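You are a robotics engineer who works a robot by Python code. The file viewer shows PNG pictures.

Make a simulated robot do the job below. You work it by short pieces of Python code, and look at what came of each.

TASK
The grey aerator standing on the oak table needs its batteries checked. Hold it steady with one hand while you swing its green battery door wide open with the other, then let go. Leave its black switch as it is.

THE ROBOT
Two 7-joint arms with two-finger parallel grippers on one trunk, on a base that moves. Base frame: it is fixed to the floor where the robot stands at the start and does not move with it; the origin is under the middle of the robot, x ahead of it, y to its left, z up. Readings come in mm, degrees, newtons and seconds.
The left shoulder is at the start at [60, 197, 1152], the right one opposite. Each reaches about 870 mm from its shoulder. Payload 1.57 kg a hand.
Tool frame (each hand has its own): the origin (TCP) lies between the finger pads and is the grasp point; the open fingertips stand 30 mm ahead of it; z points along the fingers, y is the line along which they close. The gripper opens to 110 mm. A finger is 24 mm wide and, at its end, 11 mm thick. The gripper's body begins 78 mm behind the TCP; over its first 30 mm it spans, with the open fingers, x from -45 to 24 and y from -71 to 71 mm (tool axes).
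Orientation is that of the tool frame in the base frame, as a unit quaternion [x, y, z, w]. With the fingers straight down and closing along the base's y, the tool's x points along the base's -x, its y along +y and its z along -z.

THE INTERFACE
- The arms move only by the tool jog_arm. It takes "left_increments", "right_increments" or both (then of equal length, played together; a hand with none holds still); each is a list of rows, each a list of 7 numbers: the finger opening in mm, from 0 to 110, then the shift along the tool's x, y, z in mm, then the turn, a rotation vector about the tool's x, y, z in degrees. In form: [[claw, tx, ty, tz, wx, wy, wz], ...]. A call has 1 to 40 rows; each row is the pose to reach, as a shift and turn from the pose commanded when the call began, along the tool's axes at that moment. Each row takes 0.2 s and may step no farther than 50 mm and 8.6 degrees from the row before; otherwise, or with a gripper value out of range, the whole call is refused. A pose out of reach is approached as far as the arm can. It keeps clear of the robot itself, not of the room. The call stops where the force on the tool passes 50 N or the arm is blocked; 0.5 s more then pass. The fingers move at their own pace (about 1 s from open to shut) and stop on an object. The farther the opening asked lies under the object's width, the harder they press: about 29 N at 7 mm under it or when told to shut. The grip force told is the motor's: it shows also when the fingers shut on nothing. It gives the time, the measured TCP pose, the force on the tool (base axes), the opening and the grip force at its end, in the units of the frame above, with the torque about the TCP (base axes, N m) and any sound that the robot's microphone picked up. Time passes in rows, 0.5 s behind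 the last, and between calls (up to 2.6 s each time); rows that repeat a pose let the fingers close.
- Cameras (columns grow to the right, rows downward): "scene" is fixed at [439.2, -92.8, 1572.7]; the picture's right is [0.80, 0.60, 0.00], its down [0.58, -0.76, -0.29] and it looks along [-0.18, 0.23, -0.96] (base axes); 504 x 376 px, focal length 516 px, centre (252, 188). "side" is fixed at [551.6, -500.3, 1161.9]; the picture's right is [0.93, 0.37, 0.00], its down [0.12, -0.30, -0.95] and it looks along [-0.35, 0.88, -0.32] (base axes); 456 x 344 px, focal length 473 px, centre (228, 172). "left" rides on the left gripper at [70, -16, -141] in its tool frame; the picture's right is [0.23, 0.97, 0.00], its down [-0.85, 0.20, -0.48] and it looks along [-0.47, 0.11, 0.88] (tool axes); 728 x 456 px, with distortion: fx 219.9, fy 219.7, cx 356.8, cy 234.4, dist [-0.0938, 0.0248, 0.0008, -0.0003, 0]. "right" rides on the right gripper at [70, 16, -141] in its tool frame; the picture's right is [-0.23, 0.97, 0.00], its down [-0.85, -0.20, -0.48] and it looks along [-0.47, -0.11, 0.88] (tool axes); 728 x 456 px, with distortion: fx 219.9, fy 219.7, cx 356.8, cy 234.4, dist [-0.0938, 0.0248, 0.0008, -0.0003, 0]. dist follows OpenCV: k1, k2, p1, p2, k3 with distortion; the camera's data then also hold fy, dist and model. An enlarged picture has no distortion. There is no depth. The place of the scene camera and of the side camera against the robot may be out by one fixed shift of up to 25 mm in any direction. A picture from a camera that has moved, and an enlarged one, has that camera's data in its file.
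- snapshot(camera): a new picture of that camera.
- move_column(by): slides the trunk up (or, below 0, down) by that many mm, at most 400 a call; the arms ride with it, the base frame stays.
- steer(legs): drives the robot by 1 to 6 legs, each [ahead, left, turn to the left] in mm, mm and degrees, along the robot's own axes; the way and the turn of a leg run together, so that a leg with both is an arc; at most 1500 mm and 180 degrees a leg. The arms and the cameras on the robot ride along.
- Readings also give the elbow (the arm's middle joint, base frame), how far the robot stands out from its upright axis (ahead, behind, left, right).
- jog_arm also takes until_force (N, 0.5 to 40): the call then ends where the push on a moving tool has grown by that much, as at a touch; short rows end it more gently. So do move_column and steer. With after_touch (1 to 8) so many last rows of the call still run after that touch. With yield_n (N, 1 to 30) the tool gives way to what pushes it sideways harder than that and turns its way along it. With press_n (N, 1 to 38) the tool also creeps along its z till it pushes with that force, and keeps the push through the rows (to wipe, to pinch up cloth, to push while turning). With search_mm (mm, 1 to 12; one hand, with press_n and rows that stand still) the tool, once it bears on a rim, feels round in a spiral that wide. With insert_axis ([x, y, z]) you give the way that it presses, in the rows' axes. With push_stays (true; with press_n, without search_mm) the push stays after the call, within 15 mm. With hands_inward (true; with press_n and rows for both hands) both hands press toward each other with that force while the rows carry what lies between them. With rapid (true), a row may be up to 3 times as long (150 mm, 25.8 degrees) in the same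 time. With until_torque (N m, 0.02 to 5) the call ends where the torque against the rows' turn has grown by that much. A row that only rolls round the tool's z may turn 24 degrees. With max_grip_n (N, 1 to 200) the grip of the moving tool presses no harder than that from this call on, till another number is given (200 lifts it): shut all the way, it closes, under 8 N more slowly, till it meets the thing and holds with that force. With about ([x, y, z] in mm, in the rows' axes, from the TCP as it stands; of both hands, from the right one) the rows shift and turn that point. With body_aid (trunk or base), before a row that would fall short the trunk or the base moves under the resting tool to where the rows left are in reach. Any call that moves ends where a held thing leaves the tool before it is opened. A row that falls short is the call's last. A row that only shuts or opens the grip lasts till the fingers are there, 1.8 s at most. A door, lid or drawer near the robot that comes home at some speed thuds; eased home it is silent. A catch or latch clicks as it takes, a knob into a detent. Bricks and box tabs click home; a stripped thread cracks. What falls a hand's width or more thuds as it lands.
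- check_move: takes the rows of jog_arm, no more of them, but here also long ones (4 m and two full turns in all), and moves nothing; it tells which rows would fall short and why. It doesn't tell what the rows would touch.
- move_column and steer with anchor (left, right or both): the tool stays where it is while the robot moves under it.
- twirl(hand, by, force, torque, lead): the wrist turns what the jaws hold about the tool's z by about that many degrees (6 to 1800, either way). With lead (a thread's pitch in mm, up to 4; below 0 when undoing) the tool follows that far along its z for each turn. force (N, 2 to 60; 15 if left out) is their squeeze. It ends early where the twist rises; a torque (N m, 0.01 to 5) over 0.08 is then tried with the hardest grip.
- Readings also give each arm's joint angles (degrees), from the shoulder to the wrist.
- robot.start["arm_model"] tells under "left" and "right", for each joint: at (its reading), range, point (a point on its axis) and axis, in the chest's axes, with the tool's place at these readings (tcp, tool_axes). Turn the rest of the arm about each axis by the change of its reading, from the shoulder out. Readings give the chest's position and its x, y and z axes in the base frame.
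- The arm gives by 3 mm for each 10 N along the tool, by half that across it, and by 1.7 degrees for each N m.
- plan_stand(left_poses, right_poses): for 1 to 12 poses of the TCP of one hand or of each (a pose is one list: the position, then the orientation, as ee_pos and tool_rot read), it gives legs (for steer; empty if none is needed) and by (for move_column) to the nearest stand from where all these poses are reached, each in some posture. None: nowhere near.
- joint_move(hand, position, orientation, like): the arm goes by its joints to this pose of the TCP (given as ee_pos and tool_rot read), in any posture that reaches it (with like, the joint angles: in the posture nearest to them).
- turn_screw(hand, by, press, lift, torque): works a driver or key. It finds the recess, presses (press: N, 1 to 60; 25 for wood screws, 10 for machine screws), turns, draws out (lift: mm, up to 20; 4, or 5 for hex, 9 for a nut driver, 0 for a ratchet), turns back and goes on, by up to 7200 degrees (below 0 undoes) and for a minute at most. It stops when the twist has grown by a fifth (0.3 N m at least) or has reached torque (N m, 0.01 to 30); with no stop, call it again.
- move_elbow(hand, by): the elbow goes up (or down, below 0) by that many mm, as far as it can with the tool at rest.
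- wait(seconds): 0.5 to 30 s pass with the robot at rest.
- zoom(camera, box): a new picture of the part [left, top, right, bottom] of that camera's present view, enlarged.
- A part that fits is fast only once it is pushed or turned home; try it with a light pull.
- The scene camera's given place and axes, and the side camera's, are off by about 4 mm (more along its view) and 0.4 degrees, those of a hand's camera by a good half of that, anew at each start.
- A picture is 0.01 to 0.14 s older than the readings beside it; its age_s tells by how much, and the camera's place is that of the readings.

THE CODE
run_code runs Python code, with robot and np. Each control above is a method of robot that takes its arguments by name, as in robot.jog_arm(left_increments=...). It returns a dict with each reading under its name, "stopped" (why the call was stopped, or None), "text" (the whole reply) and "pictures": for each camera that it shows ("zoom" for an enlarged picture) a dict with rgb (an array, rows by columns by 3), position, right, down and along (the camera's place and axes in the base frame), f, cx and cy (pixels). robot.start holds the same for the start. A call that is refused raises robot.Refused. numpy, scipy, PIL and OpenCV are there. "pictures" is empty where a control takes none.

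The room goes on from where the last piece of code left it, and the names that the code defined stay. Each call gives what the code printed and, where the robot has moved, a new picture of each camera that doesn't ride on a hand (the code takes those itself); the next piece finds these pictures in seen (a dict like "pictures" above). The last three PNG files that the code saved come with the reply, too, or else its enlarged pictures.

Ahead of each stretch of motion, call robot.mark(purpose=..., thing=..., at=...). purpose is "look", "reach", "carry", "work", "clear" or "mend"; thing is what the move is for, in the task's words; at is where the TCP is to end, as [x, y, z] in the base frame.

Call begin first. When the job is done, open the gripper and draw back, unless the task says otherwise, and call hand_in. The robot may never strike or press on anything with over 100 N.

Request:
begin()

```text
The code runs in /workdir/runs/start0.
time: 0.0
left_ee_pos: [438.2, 251.8, 1017.9]
left_tool_rot: [0.0, 1.0, 0.0, -0.001]
left_wrist_force: [0.4, 1.4, 0.1]
left_ft_torque: [0.01, 0.01, -0.02]
left_width: 110.0
left_grip_force: 0.0
left_joint angles: [7.6, 16.6, -0.6, 114.2, 0.2, 49.1, -8.4]
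left_elbow: [182.6, 214.7, 1439.4]
right_ee_pos: [370.1, -89.1, 1014.3]
right_tool_rot: [0.0, 1.0, 0.0, -0.001]
right_wrist_force: [-0.2, 0.3, -0.6]
right_ft_torque: [0.01, -0.01, -0.01]
right_width: 110.0
right_grip_force: 0.0
right_joint angles: [-19.7, 8.9, -0.7, 126.3, 0.1, 44.8, 19.0]
right_elbow: [138.5, -168.0, 1453.9]
trunk travel left (down, up): [-647.0, 343.0]
robot x, y, heading: [1.2, 1.7, -0.0]
stands out: [486.0, 289.0, 323.0, 282.0]
chest position: [1.1, 0.3, 1151.0]
chest axes: [[1.0, 0.0, -0.0018], [0.0, 1.0, -0.0005], [0.0018, 0.0005, 1.0]]
at 0 s; pictures: scene, side
```

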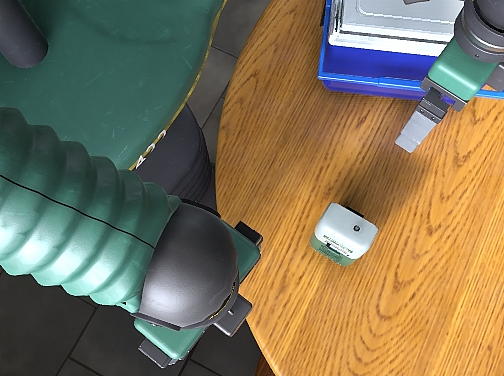

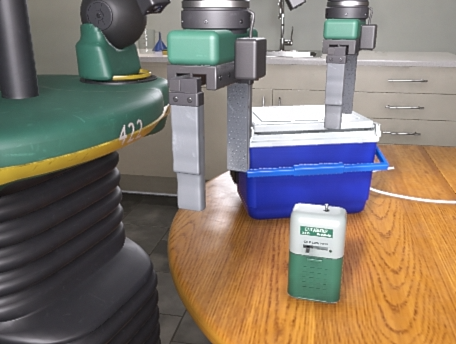

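```python
from PIL import Image
import os
print(robot.start.keys())
print(robot.start['text'])
def save(p,name,scale=1):
    im=Image.fromarray(p['rgb'].astype('uint8'))
    if scale!=1: im=im.resize((int(im.width*scale),int(im.height*scale)),Image.LANCZOS)
    im.save(name)
z1=robot.zoom(camera='scene',box=[295,185,395,280]); 
z2=robot.zoom(camera='side',box=[260,190,380,315])
for z in (z1,z2):
    print(z['text']); print({k:v for k,v in z['pictures']['zoom'].items() if k!='rgb'}, z['pictures']['zoom']['rgb'].shape)
save(z1['pictures']['zoom'],'z1.png',2); save(z2['pictures']['zoom'],'z2.png',2)
print(robot.start['arm_model'])
```

```text
dict_keys(['stopped', 'text', 'time', 'left_ee_pos', 'left_tool_rot', 'left_wrist_force', 'left_ft_torque', 'left_width', 'left_grip_force', 'left_joint angles', 'left_elbow', 'right_ee_pos', 'right_tool_rot', 'right_wrist_force', 'right_ft_torque', 'right_width', 'right_grip_force', 'right_joint angles', 'right_elbow', 'trunk travel left (down, up)', 'robot x, y, heading', 'stands out', 'chest position', 'chest axes', 'pictures', 'arm_model'])
time: 0.0
left_ee_pos: [438.2, 251.8, 1017.9]
left_tool_rot: [0.0, 1.0, 0.0, -0.001]
left_wrist_force: [0.4, 1.4, 0.1]
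left_ft_torque: [0.01, 0.01, -0.02]
left_width: 110.0
left_grip_force: 0.0
left_joint angles: [7.6, 16.6, -0.6, 114.2, 0.2, 49.1, -8.4]
left_elbow: [182.6, 214.7, 1439.4]
right_ee_pos: [370.1, -89.1, 1014.3]
right_tool_rot: [0.0, 1.0, 0.0, -0.001]
right_wrist_force: [-0.2, 0.3, -0.6]
right_ft_torque: [0.01, -0.01, -0.01]
right_width: 110.0
right_grip_force: 0.0
right_joint angles: [-19.7, 8.9, -0.7, 126.3, 0.1, 44.8, 19.0]
right_elbow: [138.5, -168.0, 1453.9]
trunk travel left (down, up): [-647.0, 343.0]
robot x, y, heading: [1.2, 1.7, -0.0]
stands out: [486.0, 289.0, 323.0, 282.0]
chest position: [1.1, 0.3, 1151.0]
chest axes: [[1.0, 0.0, -0.0018], [0.0, 1.0, -0.0005], [0.0018, 0.0005, 1.0]]
3.96 times; it has an f, cx and cy of its own
{'position': array([ 439.2,  -92.8, 1572.7]), 'right': array([0.797, 0.604, 0.   ]), 'down': array([ 0.5775, -0.7621, -0.293 ]), 'along': array([-0.1769,  0.2335, -0.9561]), 'f': 2044.4, 'cx': -116.1, 'cy': 11.9, 'age_s': 0.076} (376, 504, 3)
2.75 times; it has an f, cx and cy of its own
{'position': array([ 551.6, -500.3, 1161.9]), 'right': array([0.9292, 0.3696, 0.    ]), 'down': array([ 0.1185, -0.2979, -0.9472]), 'along': array([-0.3501,  0.8802, -0.3206]), 'f': 1300.5, 'cx': -25.2, 'cy': -49.5, 'age_s': 0.089} (344, 456, 3)
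{'left': {'at': [7.62, 16.62, -0.62, 114.23, 0.24, 49.1, -8.37], 'range': [[-129.0, 129.0], [-18.0, 155.0], [-147.0, 147.0], [2.0, 147.0], [-164.0, 164.0], [-115.0, 115.0], [-172.0, 172.0]], 'point': [[58.1, 196.6, -98.8], [58.0, 196.6, 1.2], [84.2, 200.0, 90.5], [179.2, 213.1, 288.9], [276.3, 227.2, 251.1], [434.0, 250.4, 113.8], [434.2, 250.5, 43.8]], 'axis': [[-0.0018, -0.0005, 1.0], [-0.1325, 0.9912, 0.0003], [-0.2819, -0.0374, -0.9587], [-0.1428, 0.9897, 0.0034], [-0.7495, -0.1103, 0.6528], [-0.1455, 0.9894, 0.0002], [-0.0025, -0.0006, 1.0]], 'slides': [False, False, False, False, False, False, False], 'tcp': [434.6, 250.6, -129.2], 'tool_axes': [[-1.0, 0.0, -0.0025], [0.0, 1.0, 0.0006], [0.0025, 0.0006, -1.0]]}, 'right': {'at': [-19.74, 8.86, -0.68, 126.33, 0.15, 44.77, 18.96], 'range': [[-129.0, 129.0], [-18.0, 155.0], [-147.0, 147.0], [2.0, 147.0], [-164.0, 164.0], [-115.0, 115.0], [-172.0, 172.0]], 'point': [[58.1, -197.8, -99.0], [58.0, -197.8, 1.0], [71.3, -193.0, 93.1], [135.6, -170.4, 302.6], [225.5, -139.4, 257.5], [366.0, -91.1, 108.5], [366.1, -91.1, 38.5]], 'axis': [[0.0018, 0.0005, -1.0], [-0.3377, 0.9412, -0.0001], [0.1432, 0.0515, 0.9883], [-0.3267, 0.9451, -0.0019], [0.6678, 0.2294, -0.7081], [-0.325, 0.9457, -0.0001], [0.0025, 0.0008, -1.0]], 'slides': [False, False, False, False, False, False, False], 'tcp': [366.6, -91.0, -134.5], 'tool_axes': [[-1.0, -0.0001, -0.0025], [-0.0001, 1.0, 0.0008], [0.0025, 0.0008, -1.0]]}}
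at 0 s; pictures: z1.png, z2.png
```

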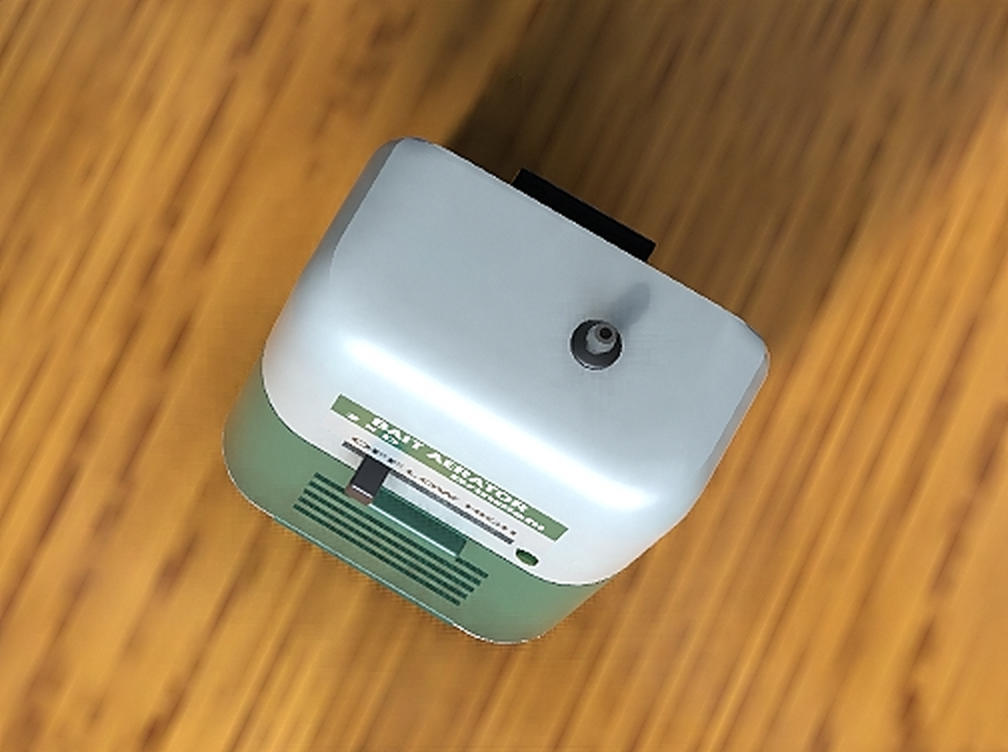

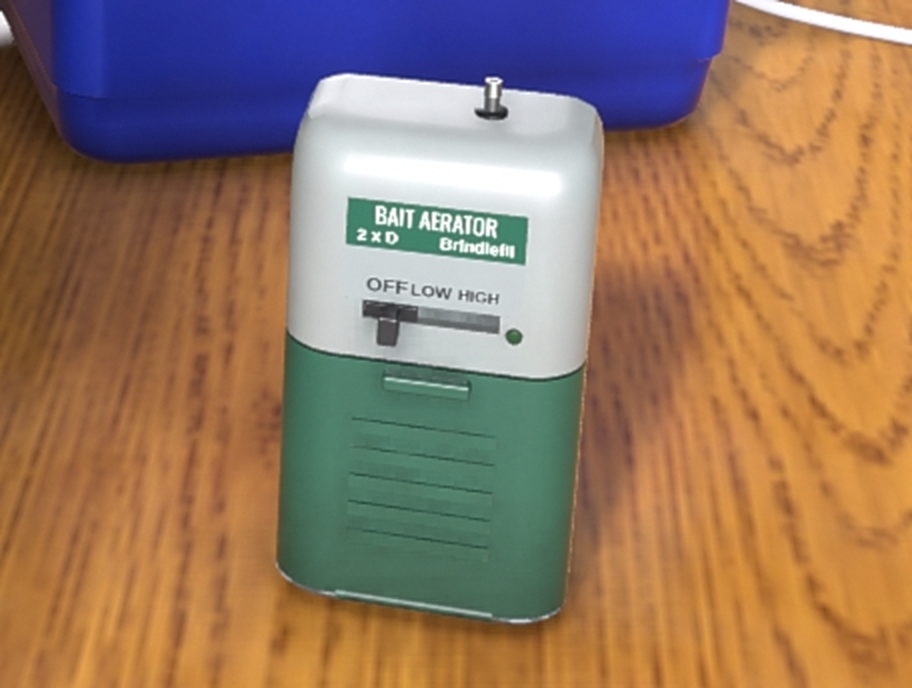

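```python
sl=robot.snapshot(camera='left'); sr=robot.snapshot(camera='right')
for s,n in ((sl,'left'),(sr,'right')):
    p=s['pictures'][n]; print({k:v for k,v in p.items() if k!='rgb'}); save(p,n+'.png',1.5)
```

```text
{'position': array([ 367.6,  235.3, 1161. ]), 'right': array([-2.272e-01,  9.738e-01, -2.000e-04]), 'down': array([0.8558, 0.1998, 0.4772]), 'along': array([ 0.4648,  0.1083, -0.8788]), 'f': 219.9, 'cx': 356.8, 'cy': 234.4, 'fy': 219.7, 'dist': array([-0.0938,  0.0248,  0.0008, -0.0003,  0.    ]), 'model': 'radial', 'age_s': 0.05}
{'position': array([ 300.6,  -73.8, 1153.9]), 'right': array([ 2.278e-01,  9.738e-01, -8.000e-04]), 'down': array([ 0.8563, -0.1999,  0.4762]), 'along': array([ 0.4636, -0.1091, -0.8793]), 'f': 219.9, 'cx': 356.8, 'cy': 234.4, 'fy': 219.7, 'dist': array([-0.0938,  0.0248,  0.0008, -0.0003,  0.    ]), 'model': 'radial', 'age_s': 0.047}
at 0 s; pictures: left.png, right.png
```

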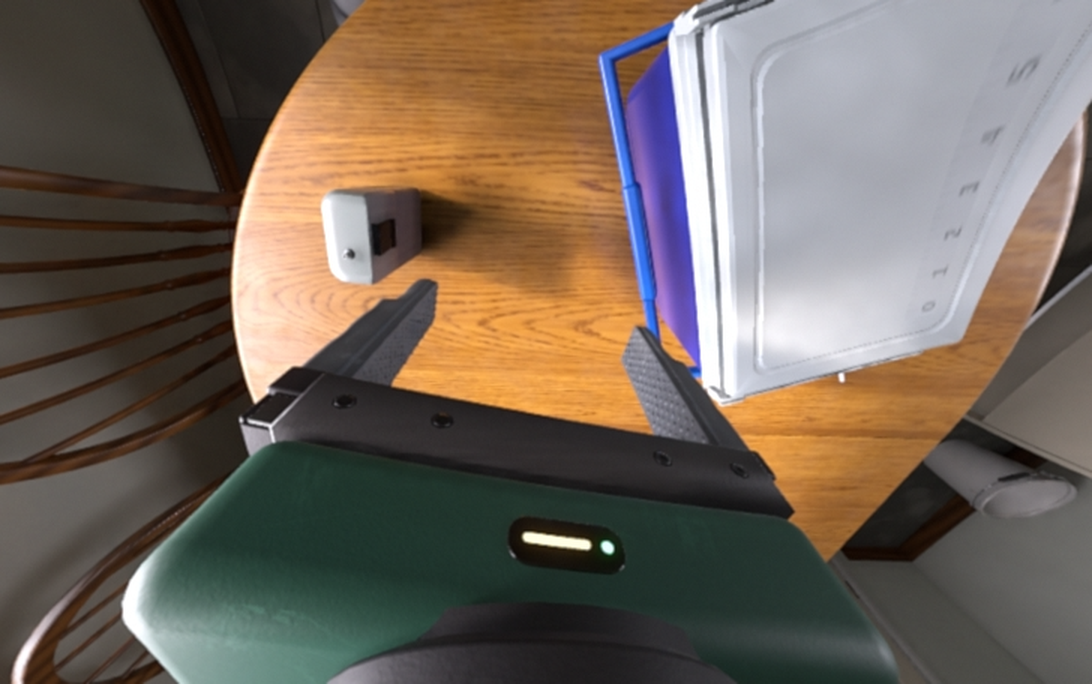

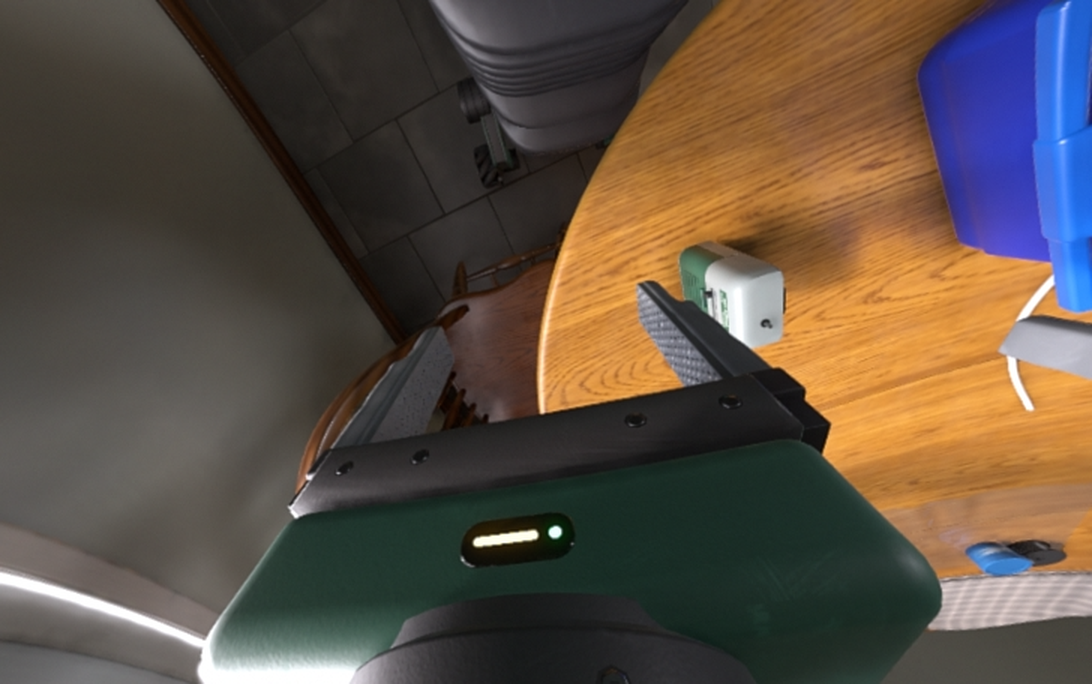

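```python
z3=robot.zoom(camera='left',box=[200,110,300,200]); z4=robot.zoom(camera='right',box=[440,150,540,240])
z5=robot.zoom(camera='side',box=[277,235,353,310])
for z,n in ((z3,'z3'),(z4,'z4'),(z5,'z5')):
    print(z['text']); print({k:v for k,v in z['pictures']['zoom'].items() if k!='rgb'}, z['pictures']['zoom']['rgb'].shape)
    save(z['pictures']['zoom'],n+'.png',2)
```

```text
4.58 times; it has an f, cx and cy of its own
{'position': array([ 367.6,  235.3, 1161. ]), 'right': array([-2.272e-01,  9.738e-01, -2.000e-04]), 'down': array([0.8558, 0.1998, 0.4772]), 'along': array([ 0.4648,  0.1083, -0.8788]), 'f': 1007.4, 'cx': 880.2, 'cy': 612.6, 'age_s': 0.05} (453, 728, 3)
4.69 times; it has an f, cx and cy of its own
{'position': array([ 300.6,  -73.8, 1153.9]), 'right': array([ 2.278e-01,  9.738e-01, -8.000e-04]), 'down': array([ 0.8563, -0.1999,  0.4762]), 'along': array([ 0.4636, -0.1091, -0.8793]), 'f': 1031.1, 'cx': -295.4, 'cy': 426.2, 'age_s': 0.047} (453, 728, 3)
4.59 times; it has an f, cx and cy of its own
{'position': array([ 551.6, -500.3, 1161.9]), 'right': array([0.9292, 0.3696, 0.    ]), 'down': array([ 0.1185, -0.2979, -0.9472]), 'along': array([-0.3501,  0.8802, -0.3206]), 'f': 2167.5, 'cx': -171.0, 'cy': -289.0, 'age_s': 0.089} (344, 456, 3)
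at 0 s; pictures: z3.png, z4.png, z5.png
```

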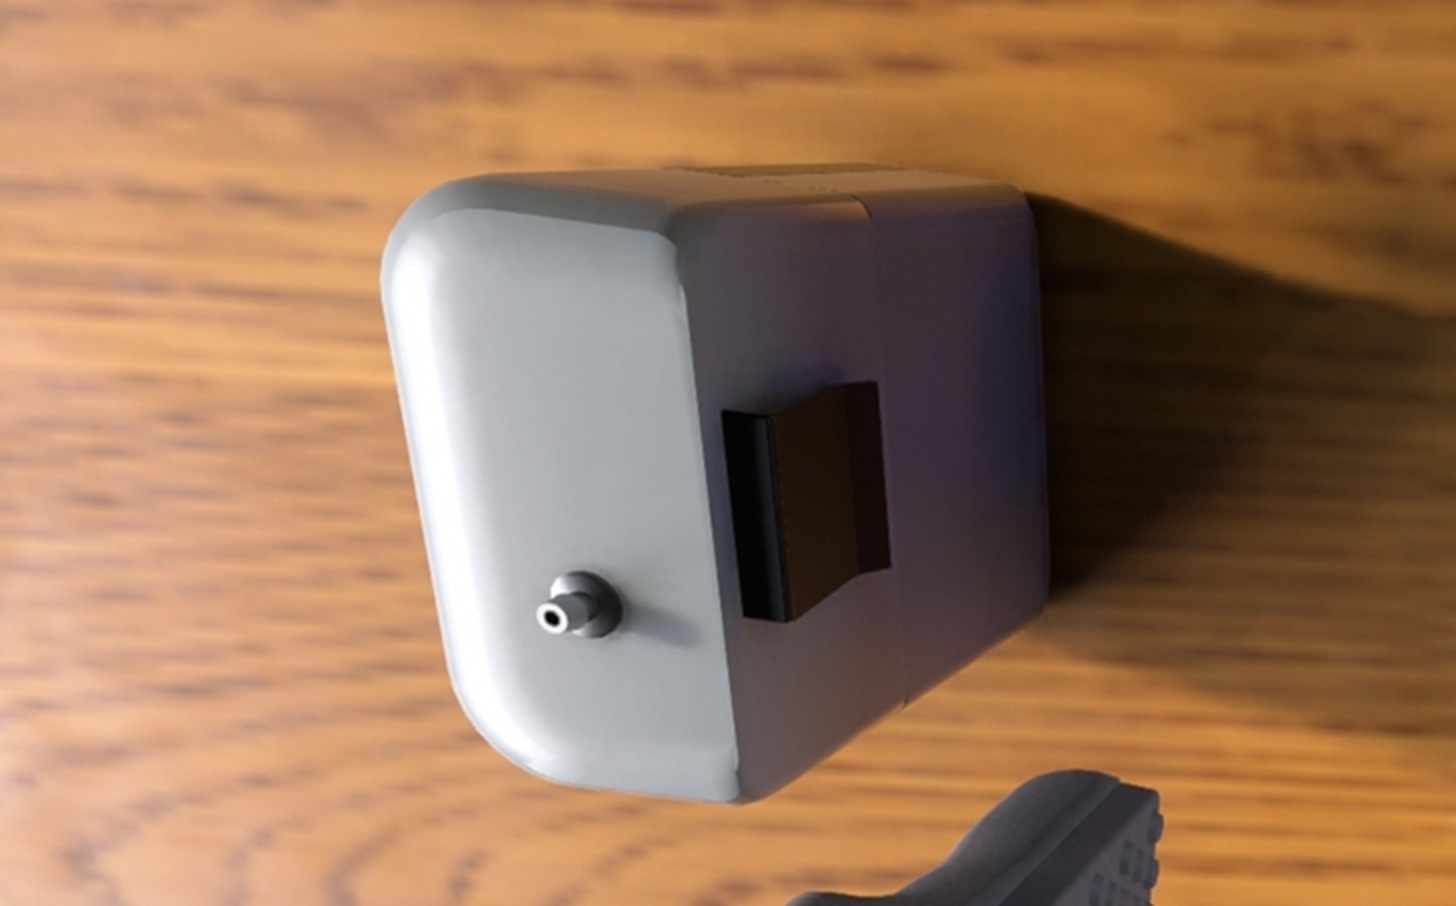

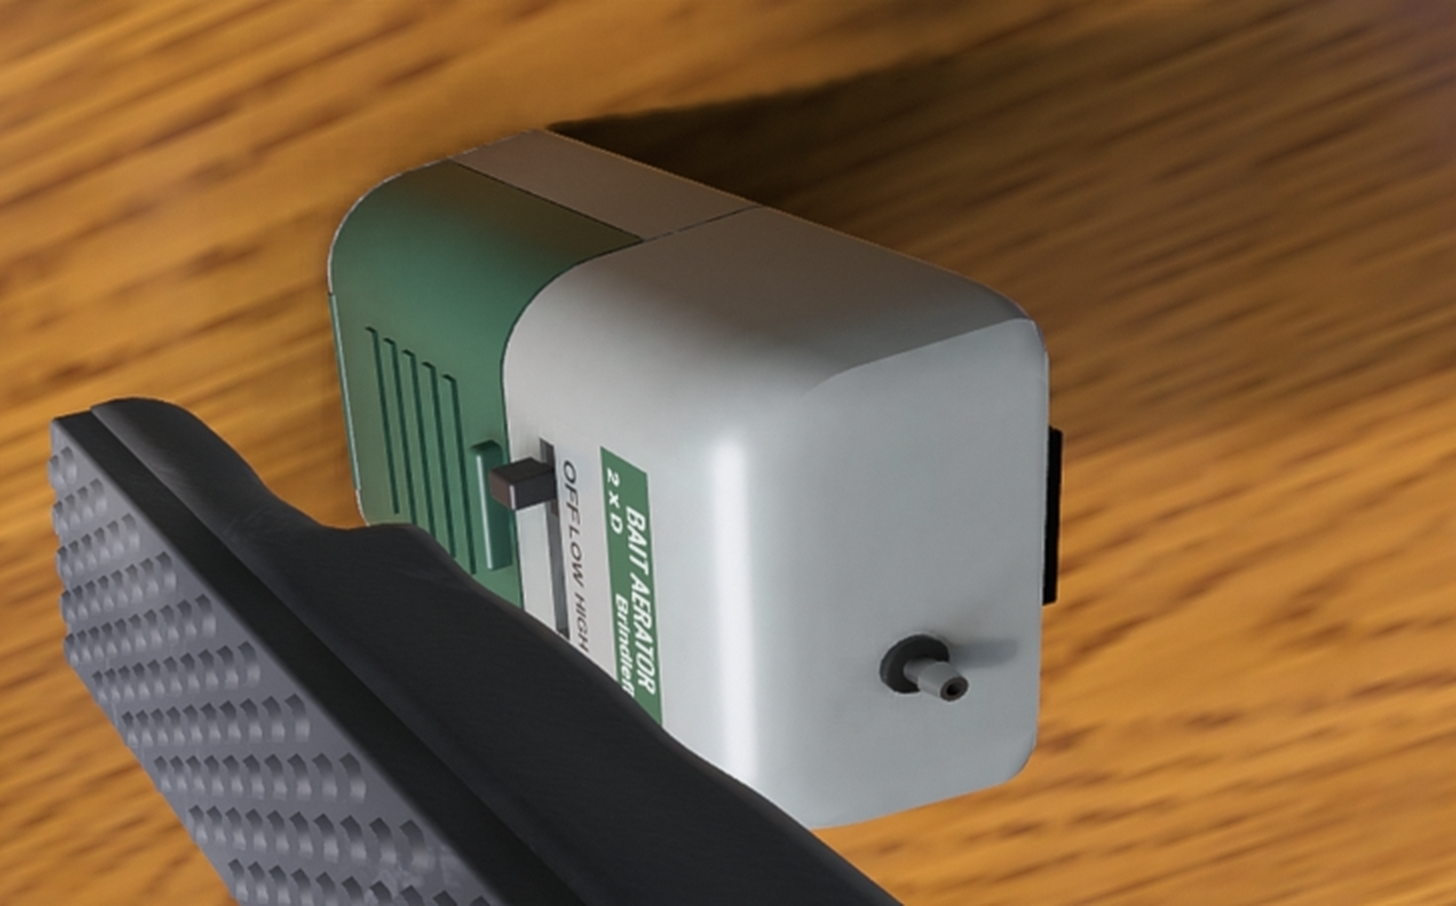

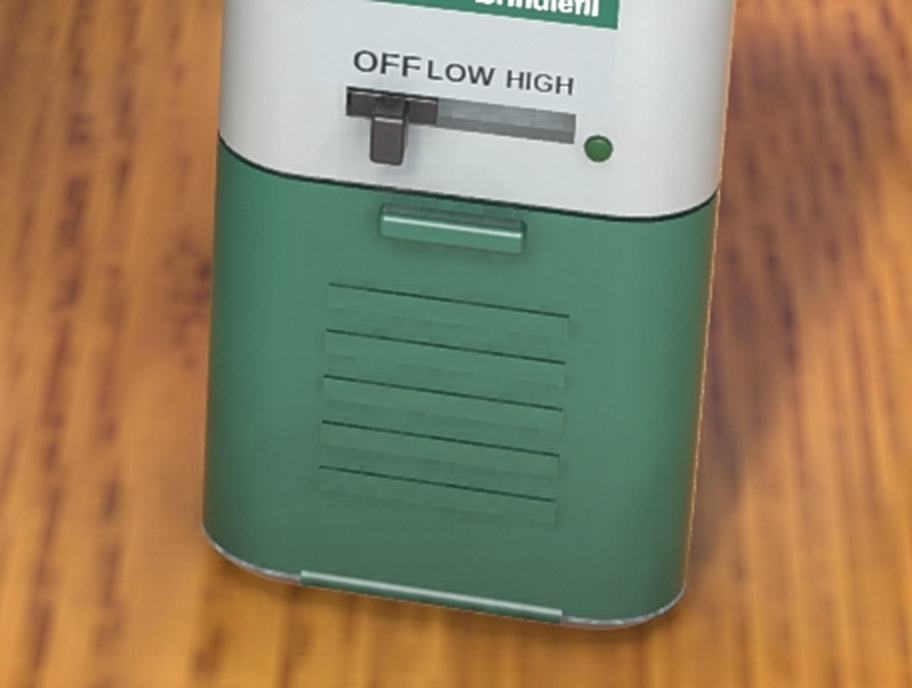

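```python
from scipy.optimize import least_squares
from scipy.spatial.transform import Rotation as R, Slerp
C={n:z['pictures']['zoom'] for n,z in dict(z1=z1,z2=z2,z3=z3,z4=z4,z5=z5).items()}
cam_of=dict(z1='scene',z2='side',z5='side',z3='left',z4='right')
obs={'noz':dict(z1=(605,333),z2=(493,80),z3=(551,618),z4=(953,688)),
'knob':dict(z1=(360,494),z5=(386,148),z4=(502,488)),
'tabL':dict(z5=(381,220),z4=(479,448)),
'tabR':dict(z5=(523,236),z4=(492,567),z1=(460,553)),
'hinL':dict(z5=(301,577),z4=(331,295)),
'hinR':dict(z5=(561,615),z1=(455,624)),
'labTL':dict(z1=(341,394),z2=(348,197),z4=(645,464)),
'labBL':dict(z1=(331,408),z2=(346,243),z4=(601,447)),
'labTR':dict(z1=(568,528),z2=(528,217)),
'labBR':dict(z1=(557,541),z2=(526,265)),
'led':dict(z1=(527,556),z5=(598,148)),
'clipL':dict(z1=(522,169),z3=(772,416),z4=(1062,430)),
'clipR':dict(z1=(656,243),z3=(788,621),z4=(1056,602)),
}
def proj(c,P,d=np.zeros(6),s=2):
    M=np.array([c['right'],c['down'],c['along']]); M=M@R.from_rotvec(np.radians(d[3:])).as_matrix().T
    q=(np.asarray(P)-c['position']-d[:3])@M.T
    return np.stack([c['f']*q[...,0]/q[...,2]+c['cx'],c['f']*q[...,1]/q[...,2]+c['cy']],-1)*s
names=list(obs); cams=['scene','side','left','right']
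def unpack(x):
    P={n:x[3*i:3*i+3] for i,n in enumerate(names)}; k=3*len(names)
    D={c:x[k+6*i:k+6*i+6].copy() for i,c in enumerate(cams)}; sh=x[-3:]
    return P,D,sh
def res(x):
    P,D,sh=unpack(x); r=[]
    for c in cams:
        s=(3,0.3) if c in('scene','side') else (1.5,0.17)
        r+=list(D[c][:3]/s[0])+list(D[c][3:]/s[1])
    r+=list(sh/15)
    for c in ('scene','side'): D[c][:3]+=sh
    for n in names:
        for z,uv in obs[n].items(): r+=list((proj(C[z],P[n],D[cam_of[z]])-uv)/2.)
    return np.array(r)
x0=np.r_[np.tile([450,100,850],len(names)),np.zeros(27)].astype(float)
sol=least_squares(res,x0); P,D,sh=unpack(sol.x)
np.set_printoptions(precision=2,suppress=True)
for n in P: print(n,P[n])
print(D,sh,sol.cost); print(res(sol.x)[27:]*2)
for c in ('scene','side'): D[c][:3]+=sh
```

```text
noz [454.84 100.52 902.6 ]
knob [438.4   68.09 844.23]
tabL [437.47  71.13 830.16]
tabR [458.52  73.17 830.81]
hinL [428.26  72.79 764.92]
hinR [467.88  76.63 765.48]
labTL [425.4   72.64 877.02]
labBL [425.89  72.21 865.7 ]
labTR [469.18  76.36 878.33]
labBR [469.58  76.7  865.4 ]
led [467.92  76.32 845.78]
clipL [428.06 120.79 887.  ]
clipR [453.43 123.17 887.61]
{'scene': array([-0.84, -0.63, -1.  , -0.07,  0.03,  0.  ]), 'side': array([ 0.71,  0.37,  0.54,  0.12, -0.05, -0.09]), 'left': array([ 0.7 ,  0.25, -0.57,  0.04, -0.04,  0.  ]), 'right': array([-0.67, -0.18,  0.68, -0.02,  0.06,  0.06])} [ -3.26  -6.47 -11.4 ] 7.449174006913134
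[-0.14  0.61  0.97 -0.15  0.49 -1.5   0.34  1.    1.12  0.28  1.03 -1.27
 -1.57 -1.93 -0.79  0.48  0.58  0.79  0.31  0.26  0.27  0.45 -0.77 -0.39
  0.35 -0.17 -0.29 -0.36 -0.14  0.    0.17  0.07 -0.95 -1.71 -1.71  2.3
  0.59  2.37  1.23  1.43 -0.48 -1.05 -0.11 -1.25 -0.15 -0.07  0.25 -0.01
 -0.17 -0.08  0.27 -0.01  0.29  0.13 -0.27  0.01  0.2  -1.   -0.59  1.07
 -0.5  -0.96 -0.83  0.74  0.12  0.56  0.48 -0.32]
at 0 s; pictures: none, as the robot has not moved
```

```python
yaw=np.radians(5.4)
U=np.array([np.cos(yaw),np.sin(yaw),0]);V=np.array([-np.sin(yaw),np.cos(yaw),0]);Z=np.array([0,0,1.])
O=np.array([447.7,74.5,0])
B=np.array([U,V,Z])
loc=lambda p:(np.asarray(p)-O)@B.T
wor=lambda l:O+np.asarray(l,float)@B
for n in P: print(n,loc(P[n]))
def ray(c,uv,d=np.zeros(6),s=2):
    M=np.array([c['right'],c['down'],c['along']]); M=M@R.from_rotvec(np.radians(d[3:])).as_matrix().T
    v=np.array([(uv[0]/s-c['cx'])/c['f'],(uv[1]/s-c['cy'])/c['f'],1])@M
    return c['position']+d[:3],v/np.linalg.norm(v)
def hit(z,uv,ax,val):
    o,v=ray(C[z],uv,D[cam_of[z]]); o=loc(o); v=B@v
    return o+v*(val-o[ax])/v[ax]
print('door top',hit('z5',(450,197),1,0))
zt=hit('z5',(450,197),1,0)[2]
print('seam top',hit('z4',(643,240),2,zt),'back',hit('z4',(757,206),2,zt))
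print('seam bot',hit('z4',(450,159),2,765))
print('sides',hit('z5',(218,137),2,zt),hit('z5',(719,193),2,zt))
print('back seam',hit('z3',(856,196),2,zt),hit('z3',(872,220),2,zt),hit('z3',(905,700),2,zt))
for uv in [(600,258),(560,274),(530,303),(510,340),(503,380)]: print(hit('z4',uv,2,zt))
print('noz base',hit('z2',(491,113),1,25.2))
print('back bottom',hit('z3',(1044,400),1,43),hit('z3',(1048,580),1,43))
print('front bottom',hit('z5',(430,603),1,0))
za=robot.zoom(camera='side',box=[220,90,400,230]); save(za['pictures']['zoom'],'za.png',2)
zb=robot.zoom(camera='scene',box=[304,0,504,150]); save(zb['pictures']['zoom'],'zb.png',2)
zc=robot.zoom(camera='left',box=[360,0,728,290]); save(zc['pictures']['zoom'],'zc.png',2)
```

```text
noz [  9.56  25.23 902.6 ]
knob [ -9.87  -5.51 844.23]
tabL [-10.5   -2.39 830.16]
tabR [ 10.64  -2.34 830.81]
hinL [-19.51   0.12 764.92]
hinR [ 20.29   0.22 765.48]
labTL [-22.37   0.25 877.02]
labBL [-21.93  -0.23 865.7 ]
labTR [ 21.56  -0.17 878.33]
labBR [ 21.99   0.14 865.4 ]
led [ 20.3   -0.09 845.78]
clipL [-15.2   47.93 887.  ]
clipR [ 10.29  47.92 887.61]
door top [ -0.64   0.   834.42]
seam top [-38.04  22.19 834.42] back [-37.81  38.72 834.42]
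seam bot [-37.43  23.51 765.  ]
sides [-37.01   9.   834.42] [ 37.93  12.6  834.42]
back seam [-37.92  39.89 834.42] [-35.07  41.95 834.42] [ 34.88  42.08 834.42]
[-37.33  15.85 834.42]
[-36.77   9.9  834.42]
[-33.68   5.23 834.42]
[-28.78   1.87 834.42]
[-22.66   0.34 834.42]
noz base [  9.43  25.2  893.68]
back bottom [ -2.61  43.   761.49] [ 29.66  43.   762.53]
front bottom [  0.46   0.   764.07]
at 0 s; pictures: za.png, zb.png, zc.png
```

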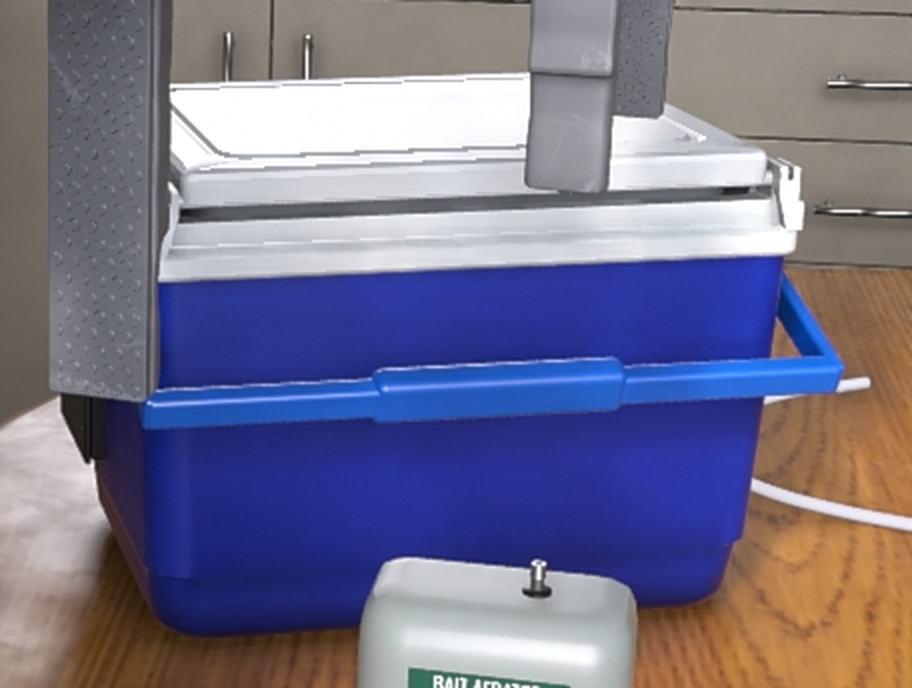

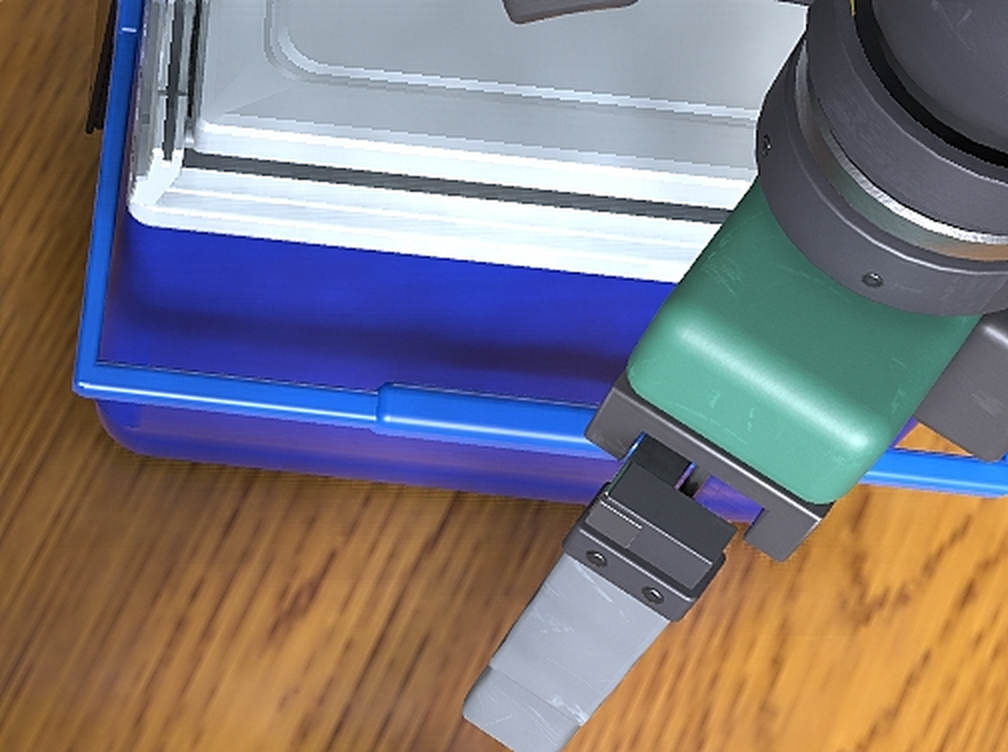

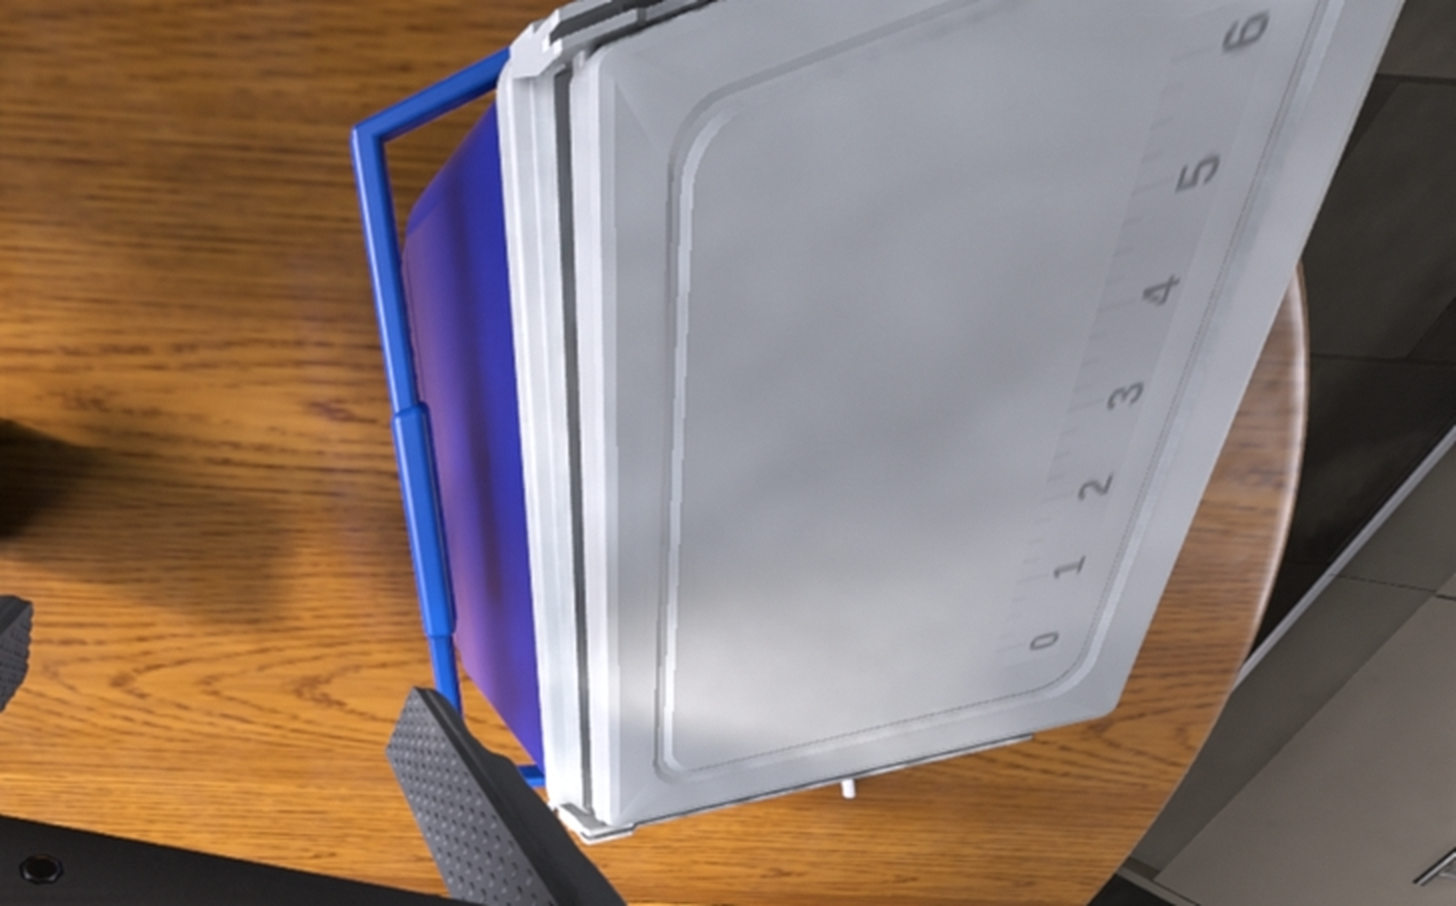

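```python
for n,z,c in (('za',za,'side'),('zb',zb,'scene'),('zc',zc,'left')): C[n]=z['pictures']['zoom']; cam_of[n]=c
def tri(**o):
    A=np.zeros((3,3));b=np.zeros(3)
    for z,uv in o.items():
        p,v=ray(C[z],uv,D[cam_of[z]]); M=np.eye(3)-np.outer(v,v); A+=M;b+=M@p
    return np.linalg.solve(A,b)
print('handle corner',tri(za=(143,405),zb=(78,387),zc=(355,132)))
print('grip R',tri(za=(622,366),zc=(428,636)))
print('lid FL',tri(za=(185,175),zb=(197,128),zc=(603,55)),'lid FR',tri(za=(765,155),zc=(612,820)))
zd=robot.zoom(camera='right',box=[170,130,400,350]); save(zd['pictures']['zoom'],'zd.png',2)
ze=robot.zoom(camera='left',box=[0,90,200,456]); save(ze['pictures']['zoom'],'ze.png',2)
for n,z,c in (('zd',zd,'right'),('ze',ze,'left')): C[n]=z['pictures']['zoom']; cam_of[n]=c
save(robot.start['pictures']['scene'],'sc.png',2); C['sc']=robot.start['pictures']['scene']; cam_of['sc']='scene'
```

```text
handle corner [282.11 262.22 876.54]
grip R [441.48 350.75 884.44]
lid FL [280.4  306.61 953.7 ] lid FR [479.72 424.22 953.49]
at 0 s; pictures: zd.png, ze.png, sc.png
```

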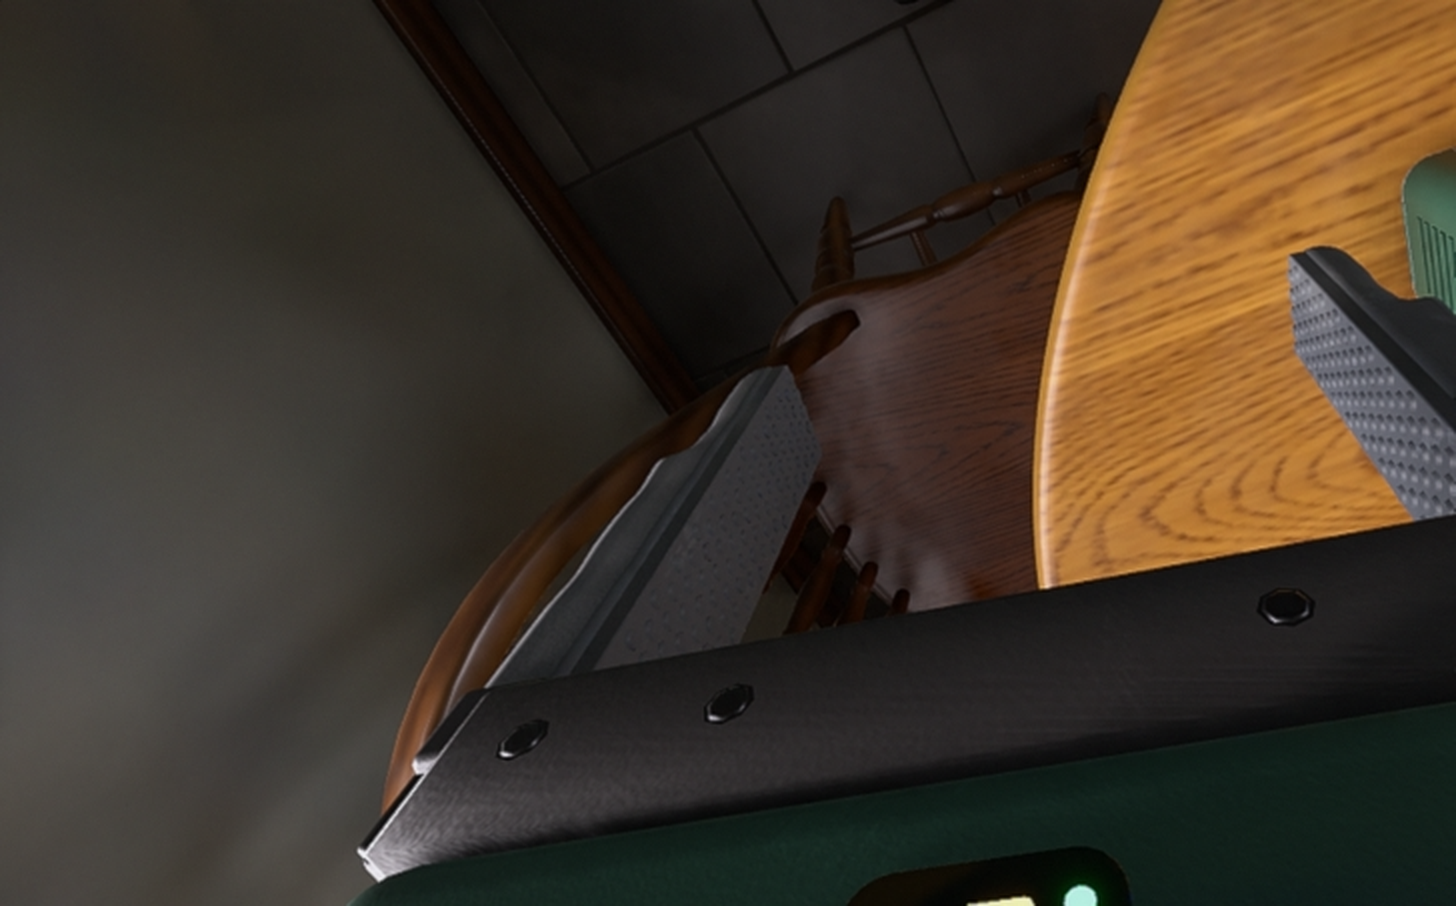

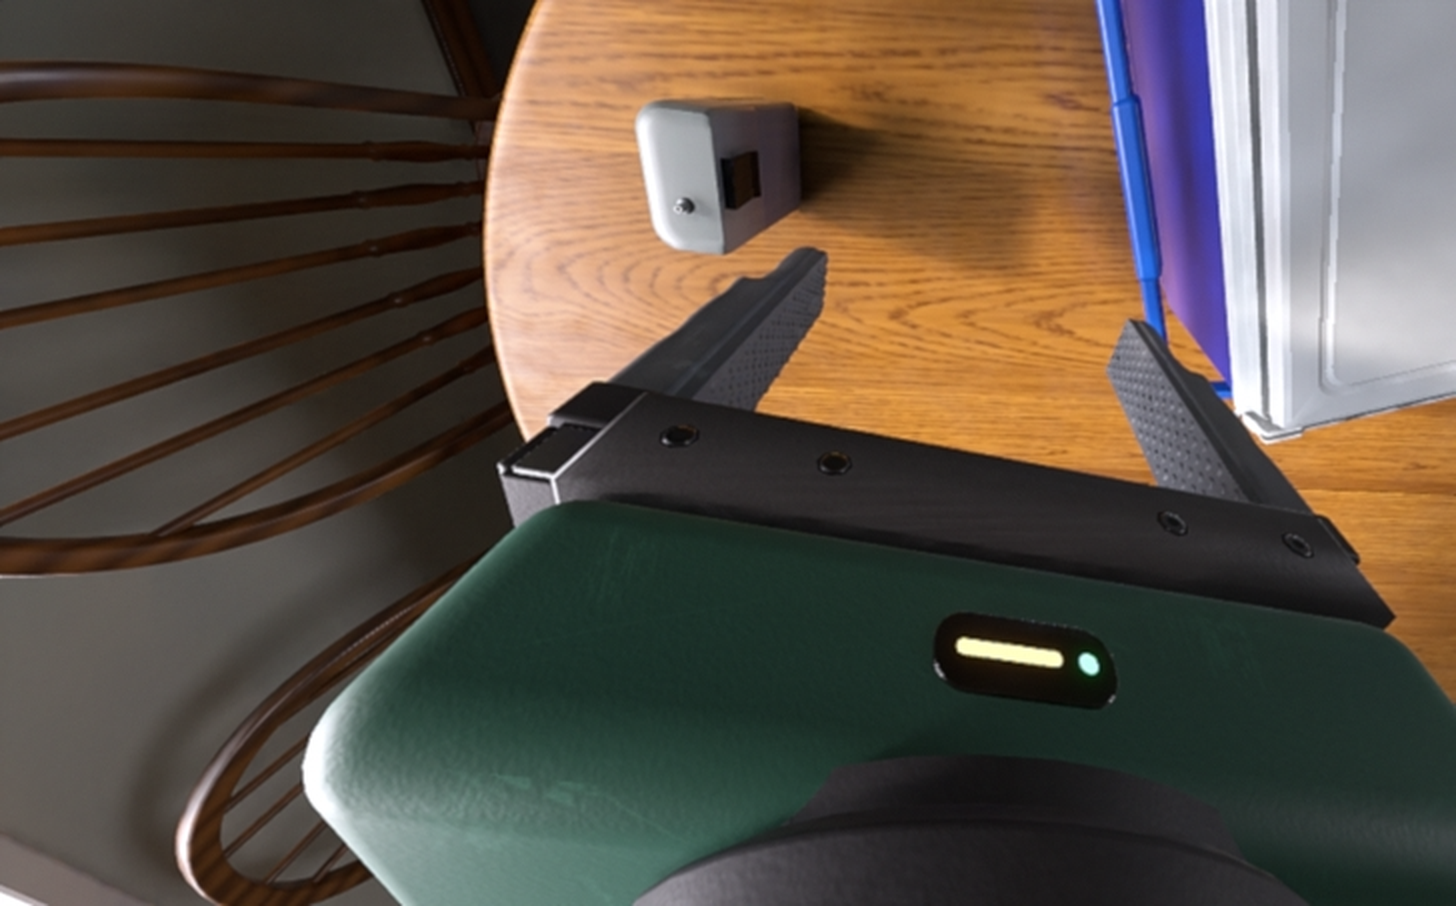

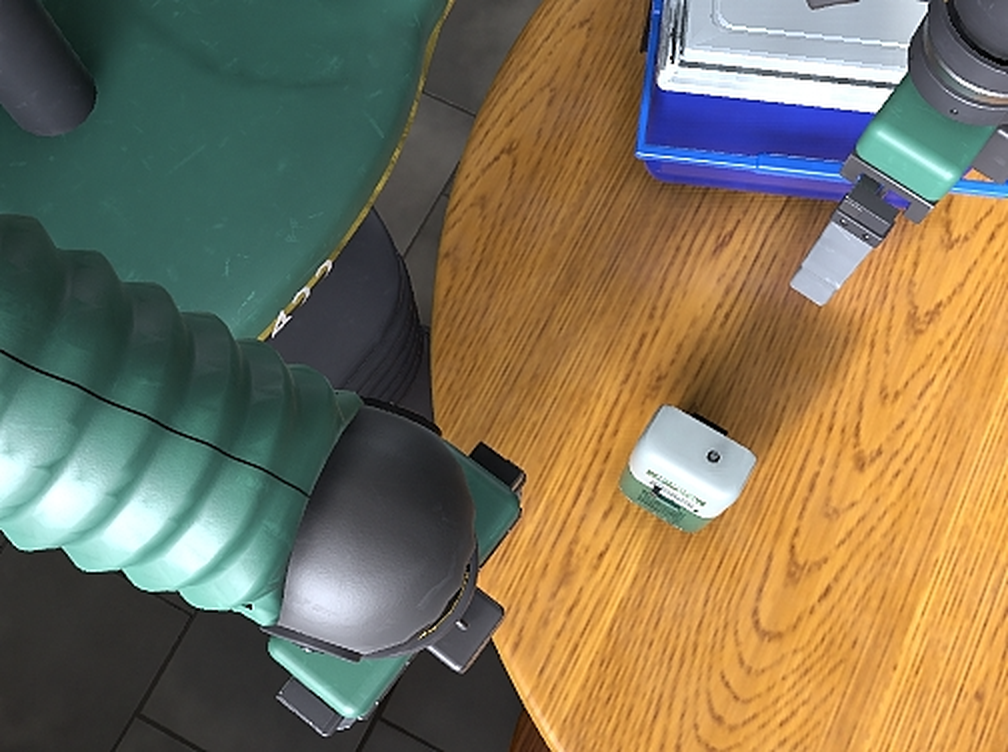

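```python
bowL=np.array([(0,82),(100,75),(200,82),(300,93),(400,101),(495,107)],float)
bowR=np.array([(850,322),(770,362),(660,440),(570,520),(480,620),(420,720),(395,800)],float)
def dens(a,n=200):
    t=np.linspace(0,len(a)-1,n); return np.c_[np.interp(t,range(len(a)),a[:,0]),np.interp(t,range(len(a)),a[:,1])]
for uv in bowL:
    p,v=ray(C['ze'],uv); best=None
    for uv2 in dens(bowR):
        p2,v2=ray(C['zd'],uv2); n=np.cross(v,v2); d=abs((p2-p)@n)/np.linalg.norm(n)
        if best is None or d<best[0]: best=(d,uv2)
    print(uv,best,tri(ze=uv,zd=best[1]))
def frame(x,z):
    z=z/np.linalg.norm(z); x=x-z*(x@z); x/=np.linalg.norm(x); return R.from_matrix(np.c_[x,np.cross(z,x),z])
def Rr(pitch):
    a=np.radians(pitch); return frame(Z,V*np.cos(a)-Z*np.sin(a))
def Rl(lean,s):
    a=np.radians(lean); return frame(s*V,-V*np.sin(a)-Z*np.cos(a))
def rows(p0,R0,poses):
    return [[float(w)]+[float(a) for a in R0.inv().apply(np.asarray(p)-p0)]+[float(a) for a in np.degrees((R0.inv()*r).as_rotvec())] for w,p,r in poses]
st=robot.start
cur={h:(np.array(st[h+'_ee_pos']),R.from_quat(st[h+'_tool_rot'])) for h in('left','right')}
for s in (1,-1):
    print(s,robot.check_move(left_increments=rows(*cur['left'],[(110,wor([0,60,960]),Rl(15,s)),(110,wor([0,30,875]),Rl(15,s))]))['text'])
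def tcp_from_corner(c,r): return wor(c)-r.apply([12,0,30])
for pit in (30,40):
    r=Rr(pit)
    print(pit,robot.check_move(right_increments=rows(*cur['right'],[(110,tcp_from_corner(c,r),r) for c in ([0,-20,845],[0,21,820],[0,-25,818],[0,-55,788],[0,-110,860])]))['text'])
```

```text
[ 0. 82.] (np.float64(0.576204492751047), array([538.79, 554.67])) [ 513.19 -402.76  778.27]
[100.  75.] (np.float64(0.5267276714541224), array([590.35, 501.91])) [ 503.57 -382.6   746.4 ]
[200.  82.] (np.float64(0.033119430623068075), array([633.77, 463.32])) [ 506.76 -378.32  698.49]
[300.  93.] (np.float64(0.804576703431718), array([677.69, 427.46])) [ 515.53 -377.98  633.96]
[400. 101.] (np.float64(0.10612550691016706), array([740.7 , 382.77])) [ 516.97 -351.44  571.08]
[495. 107.] (np.float64(0.19879914836975615), array([821.06, 336.47])) [ 510.91 -295.08  523.38]
1 every row is in reach
-1 every row is in reach
30 every row is in reach
40 every row is in reach
at 0 s; pictures: scene, side
```

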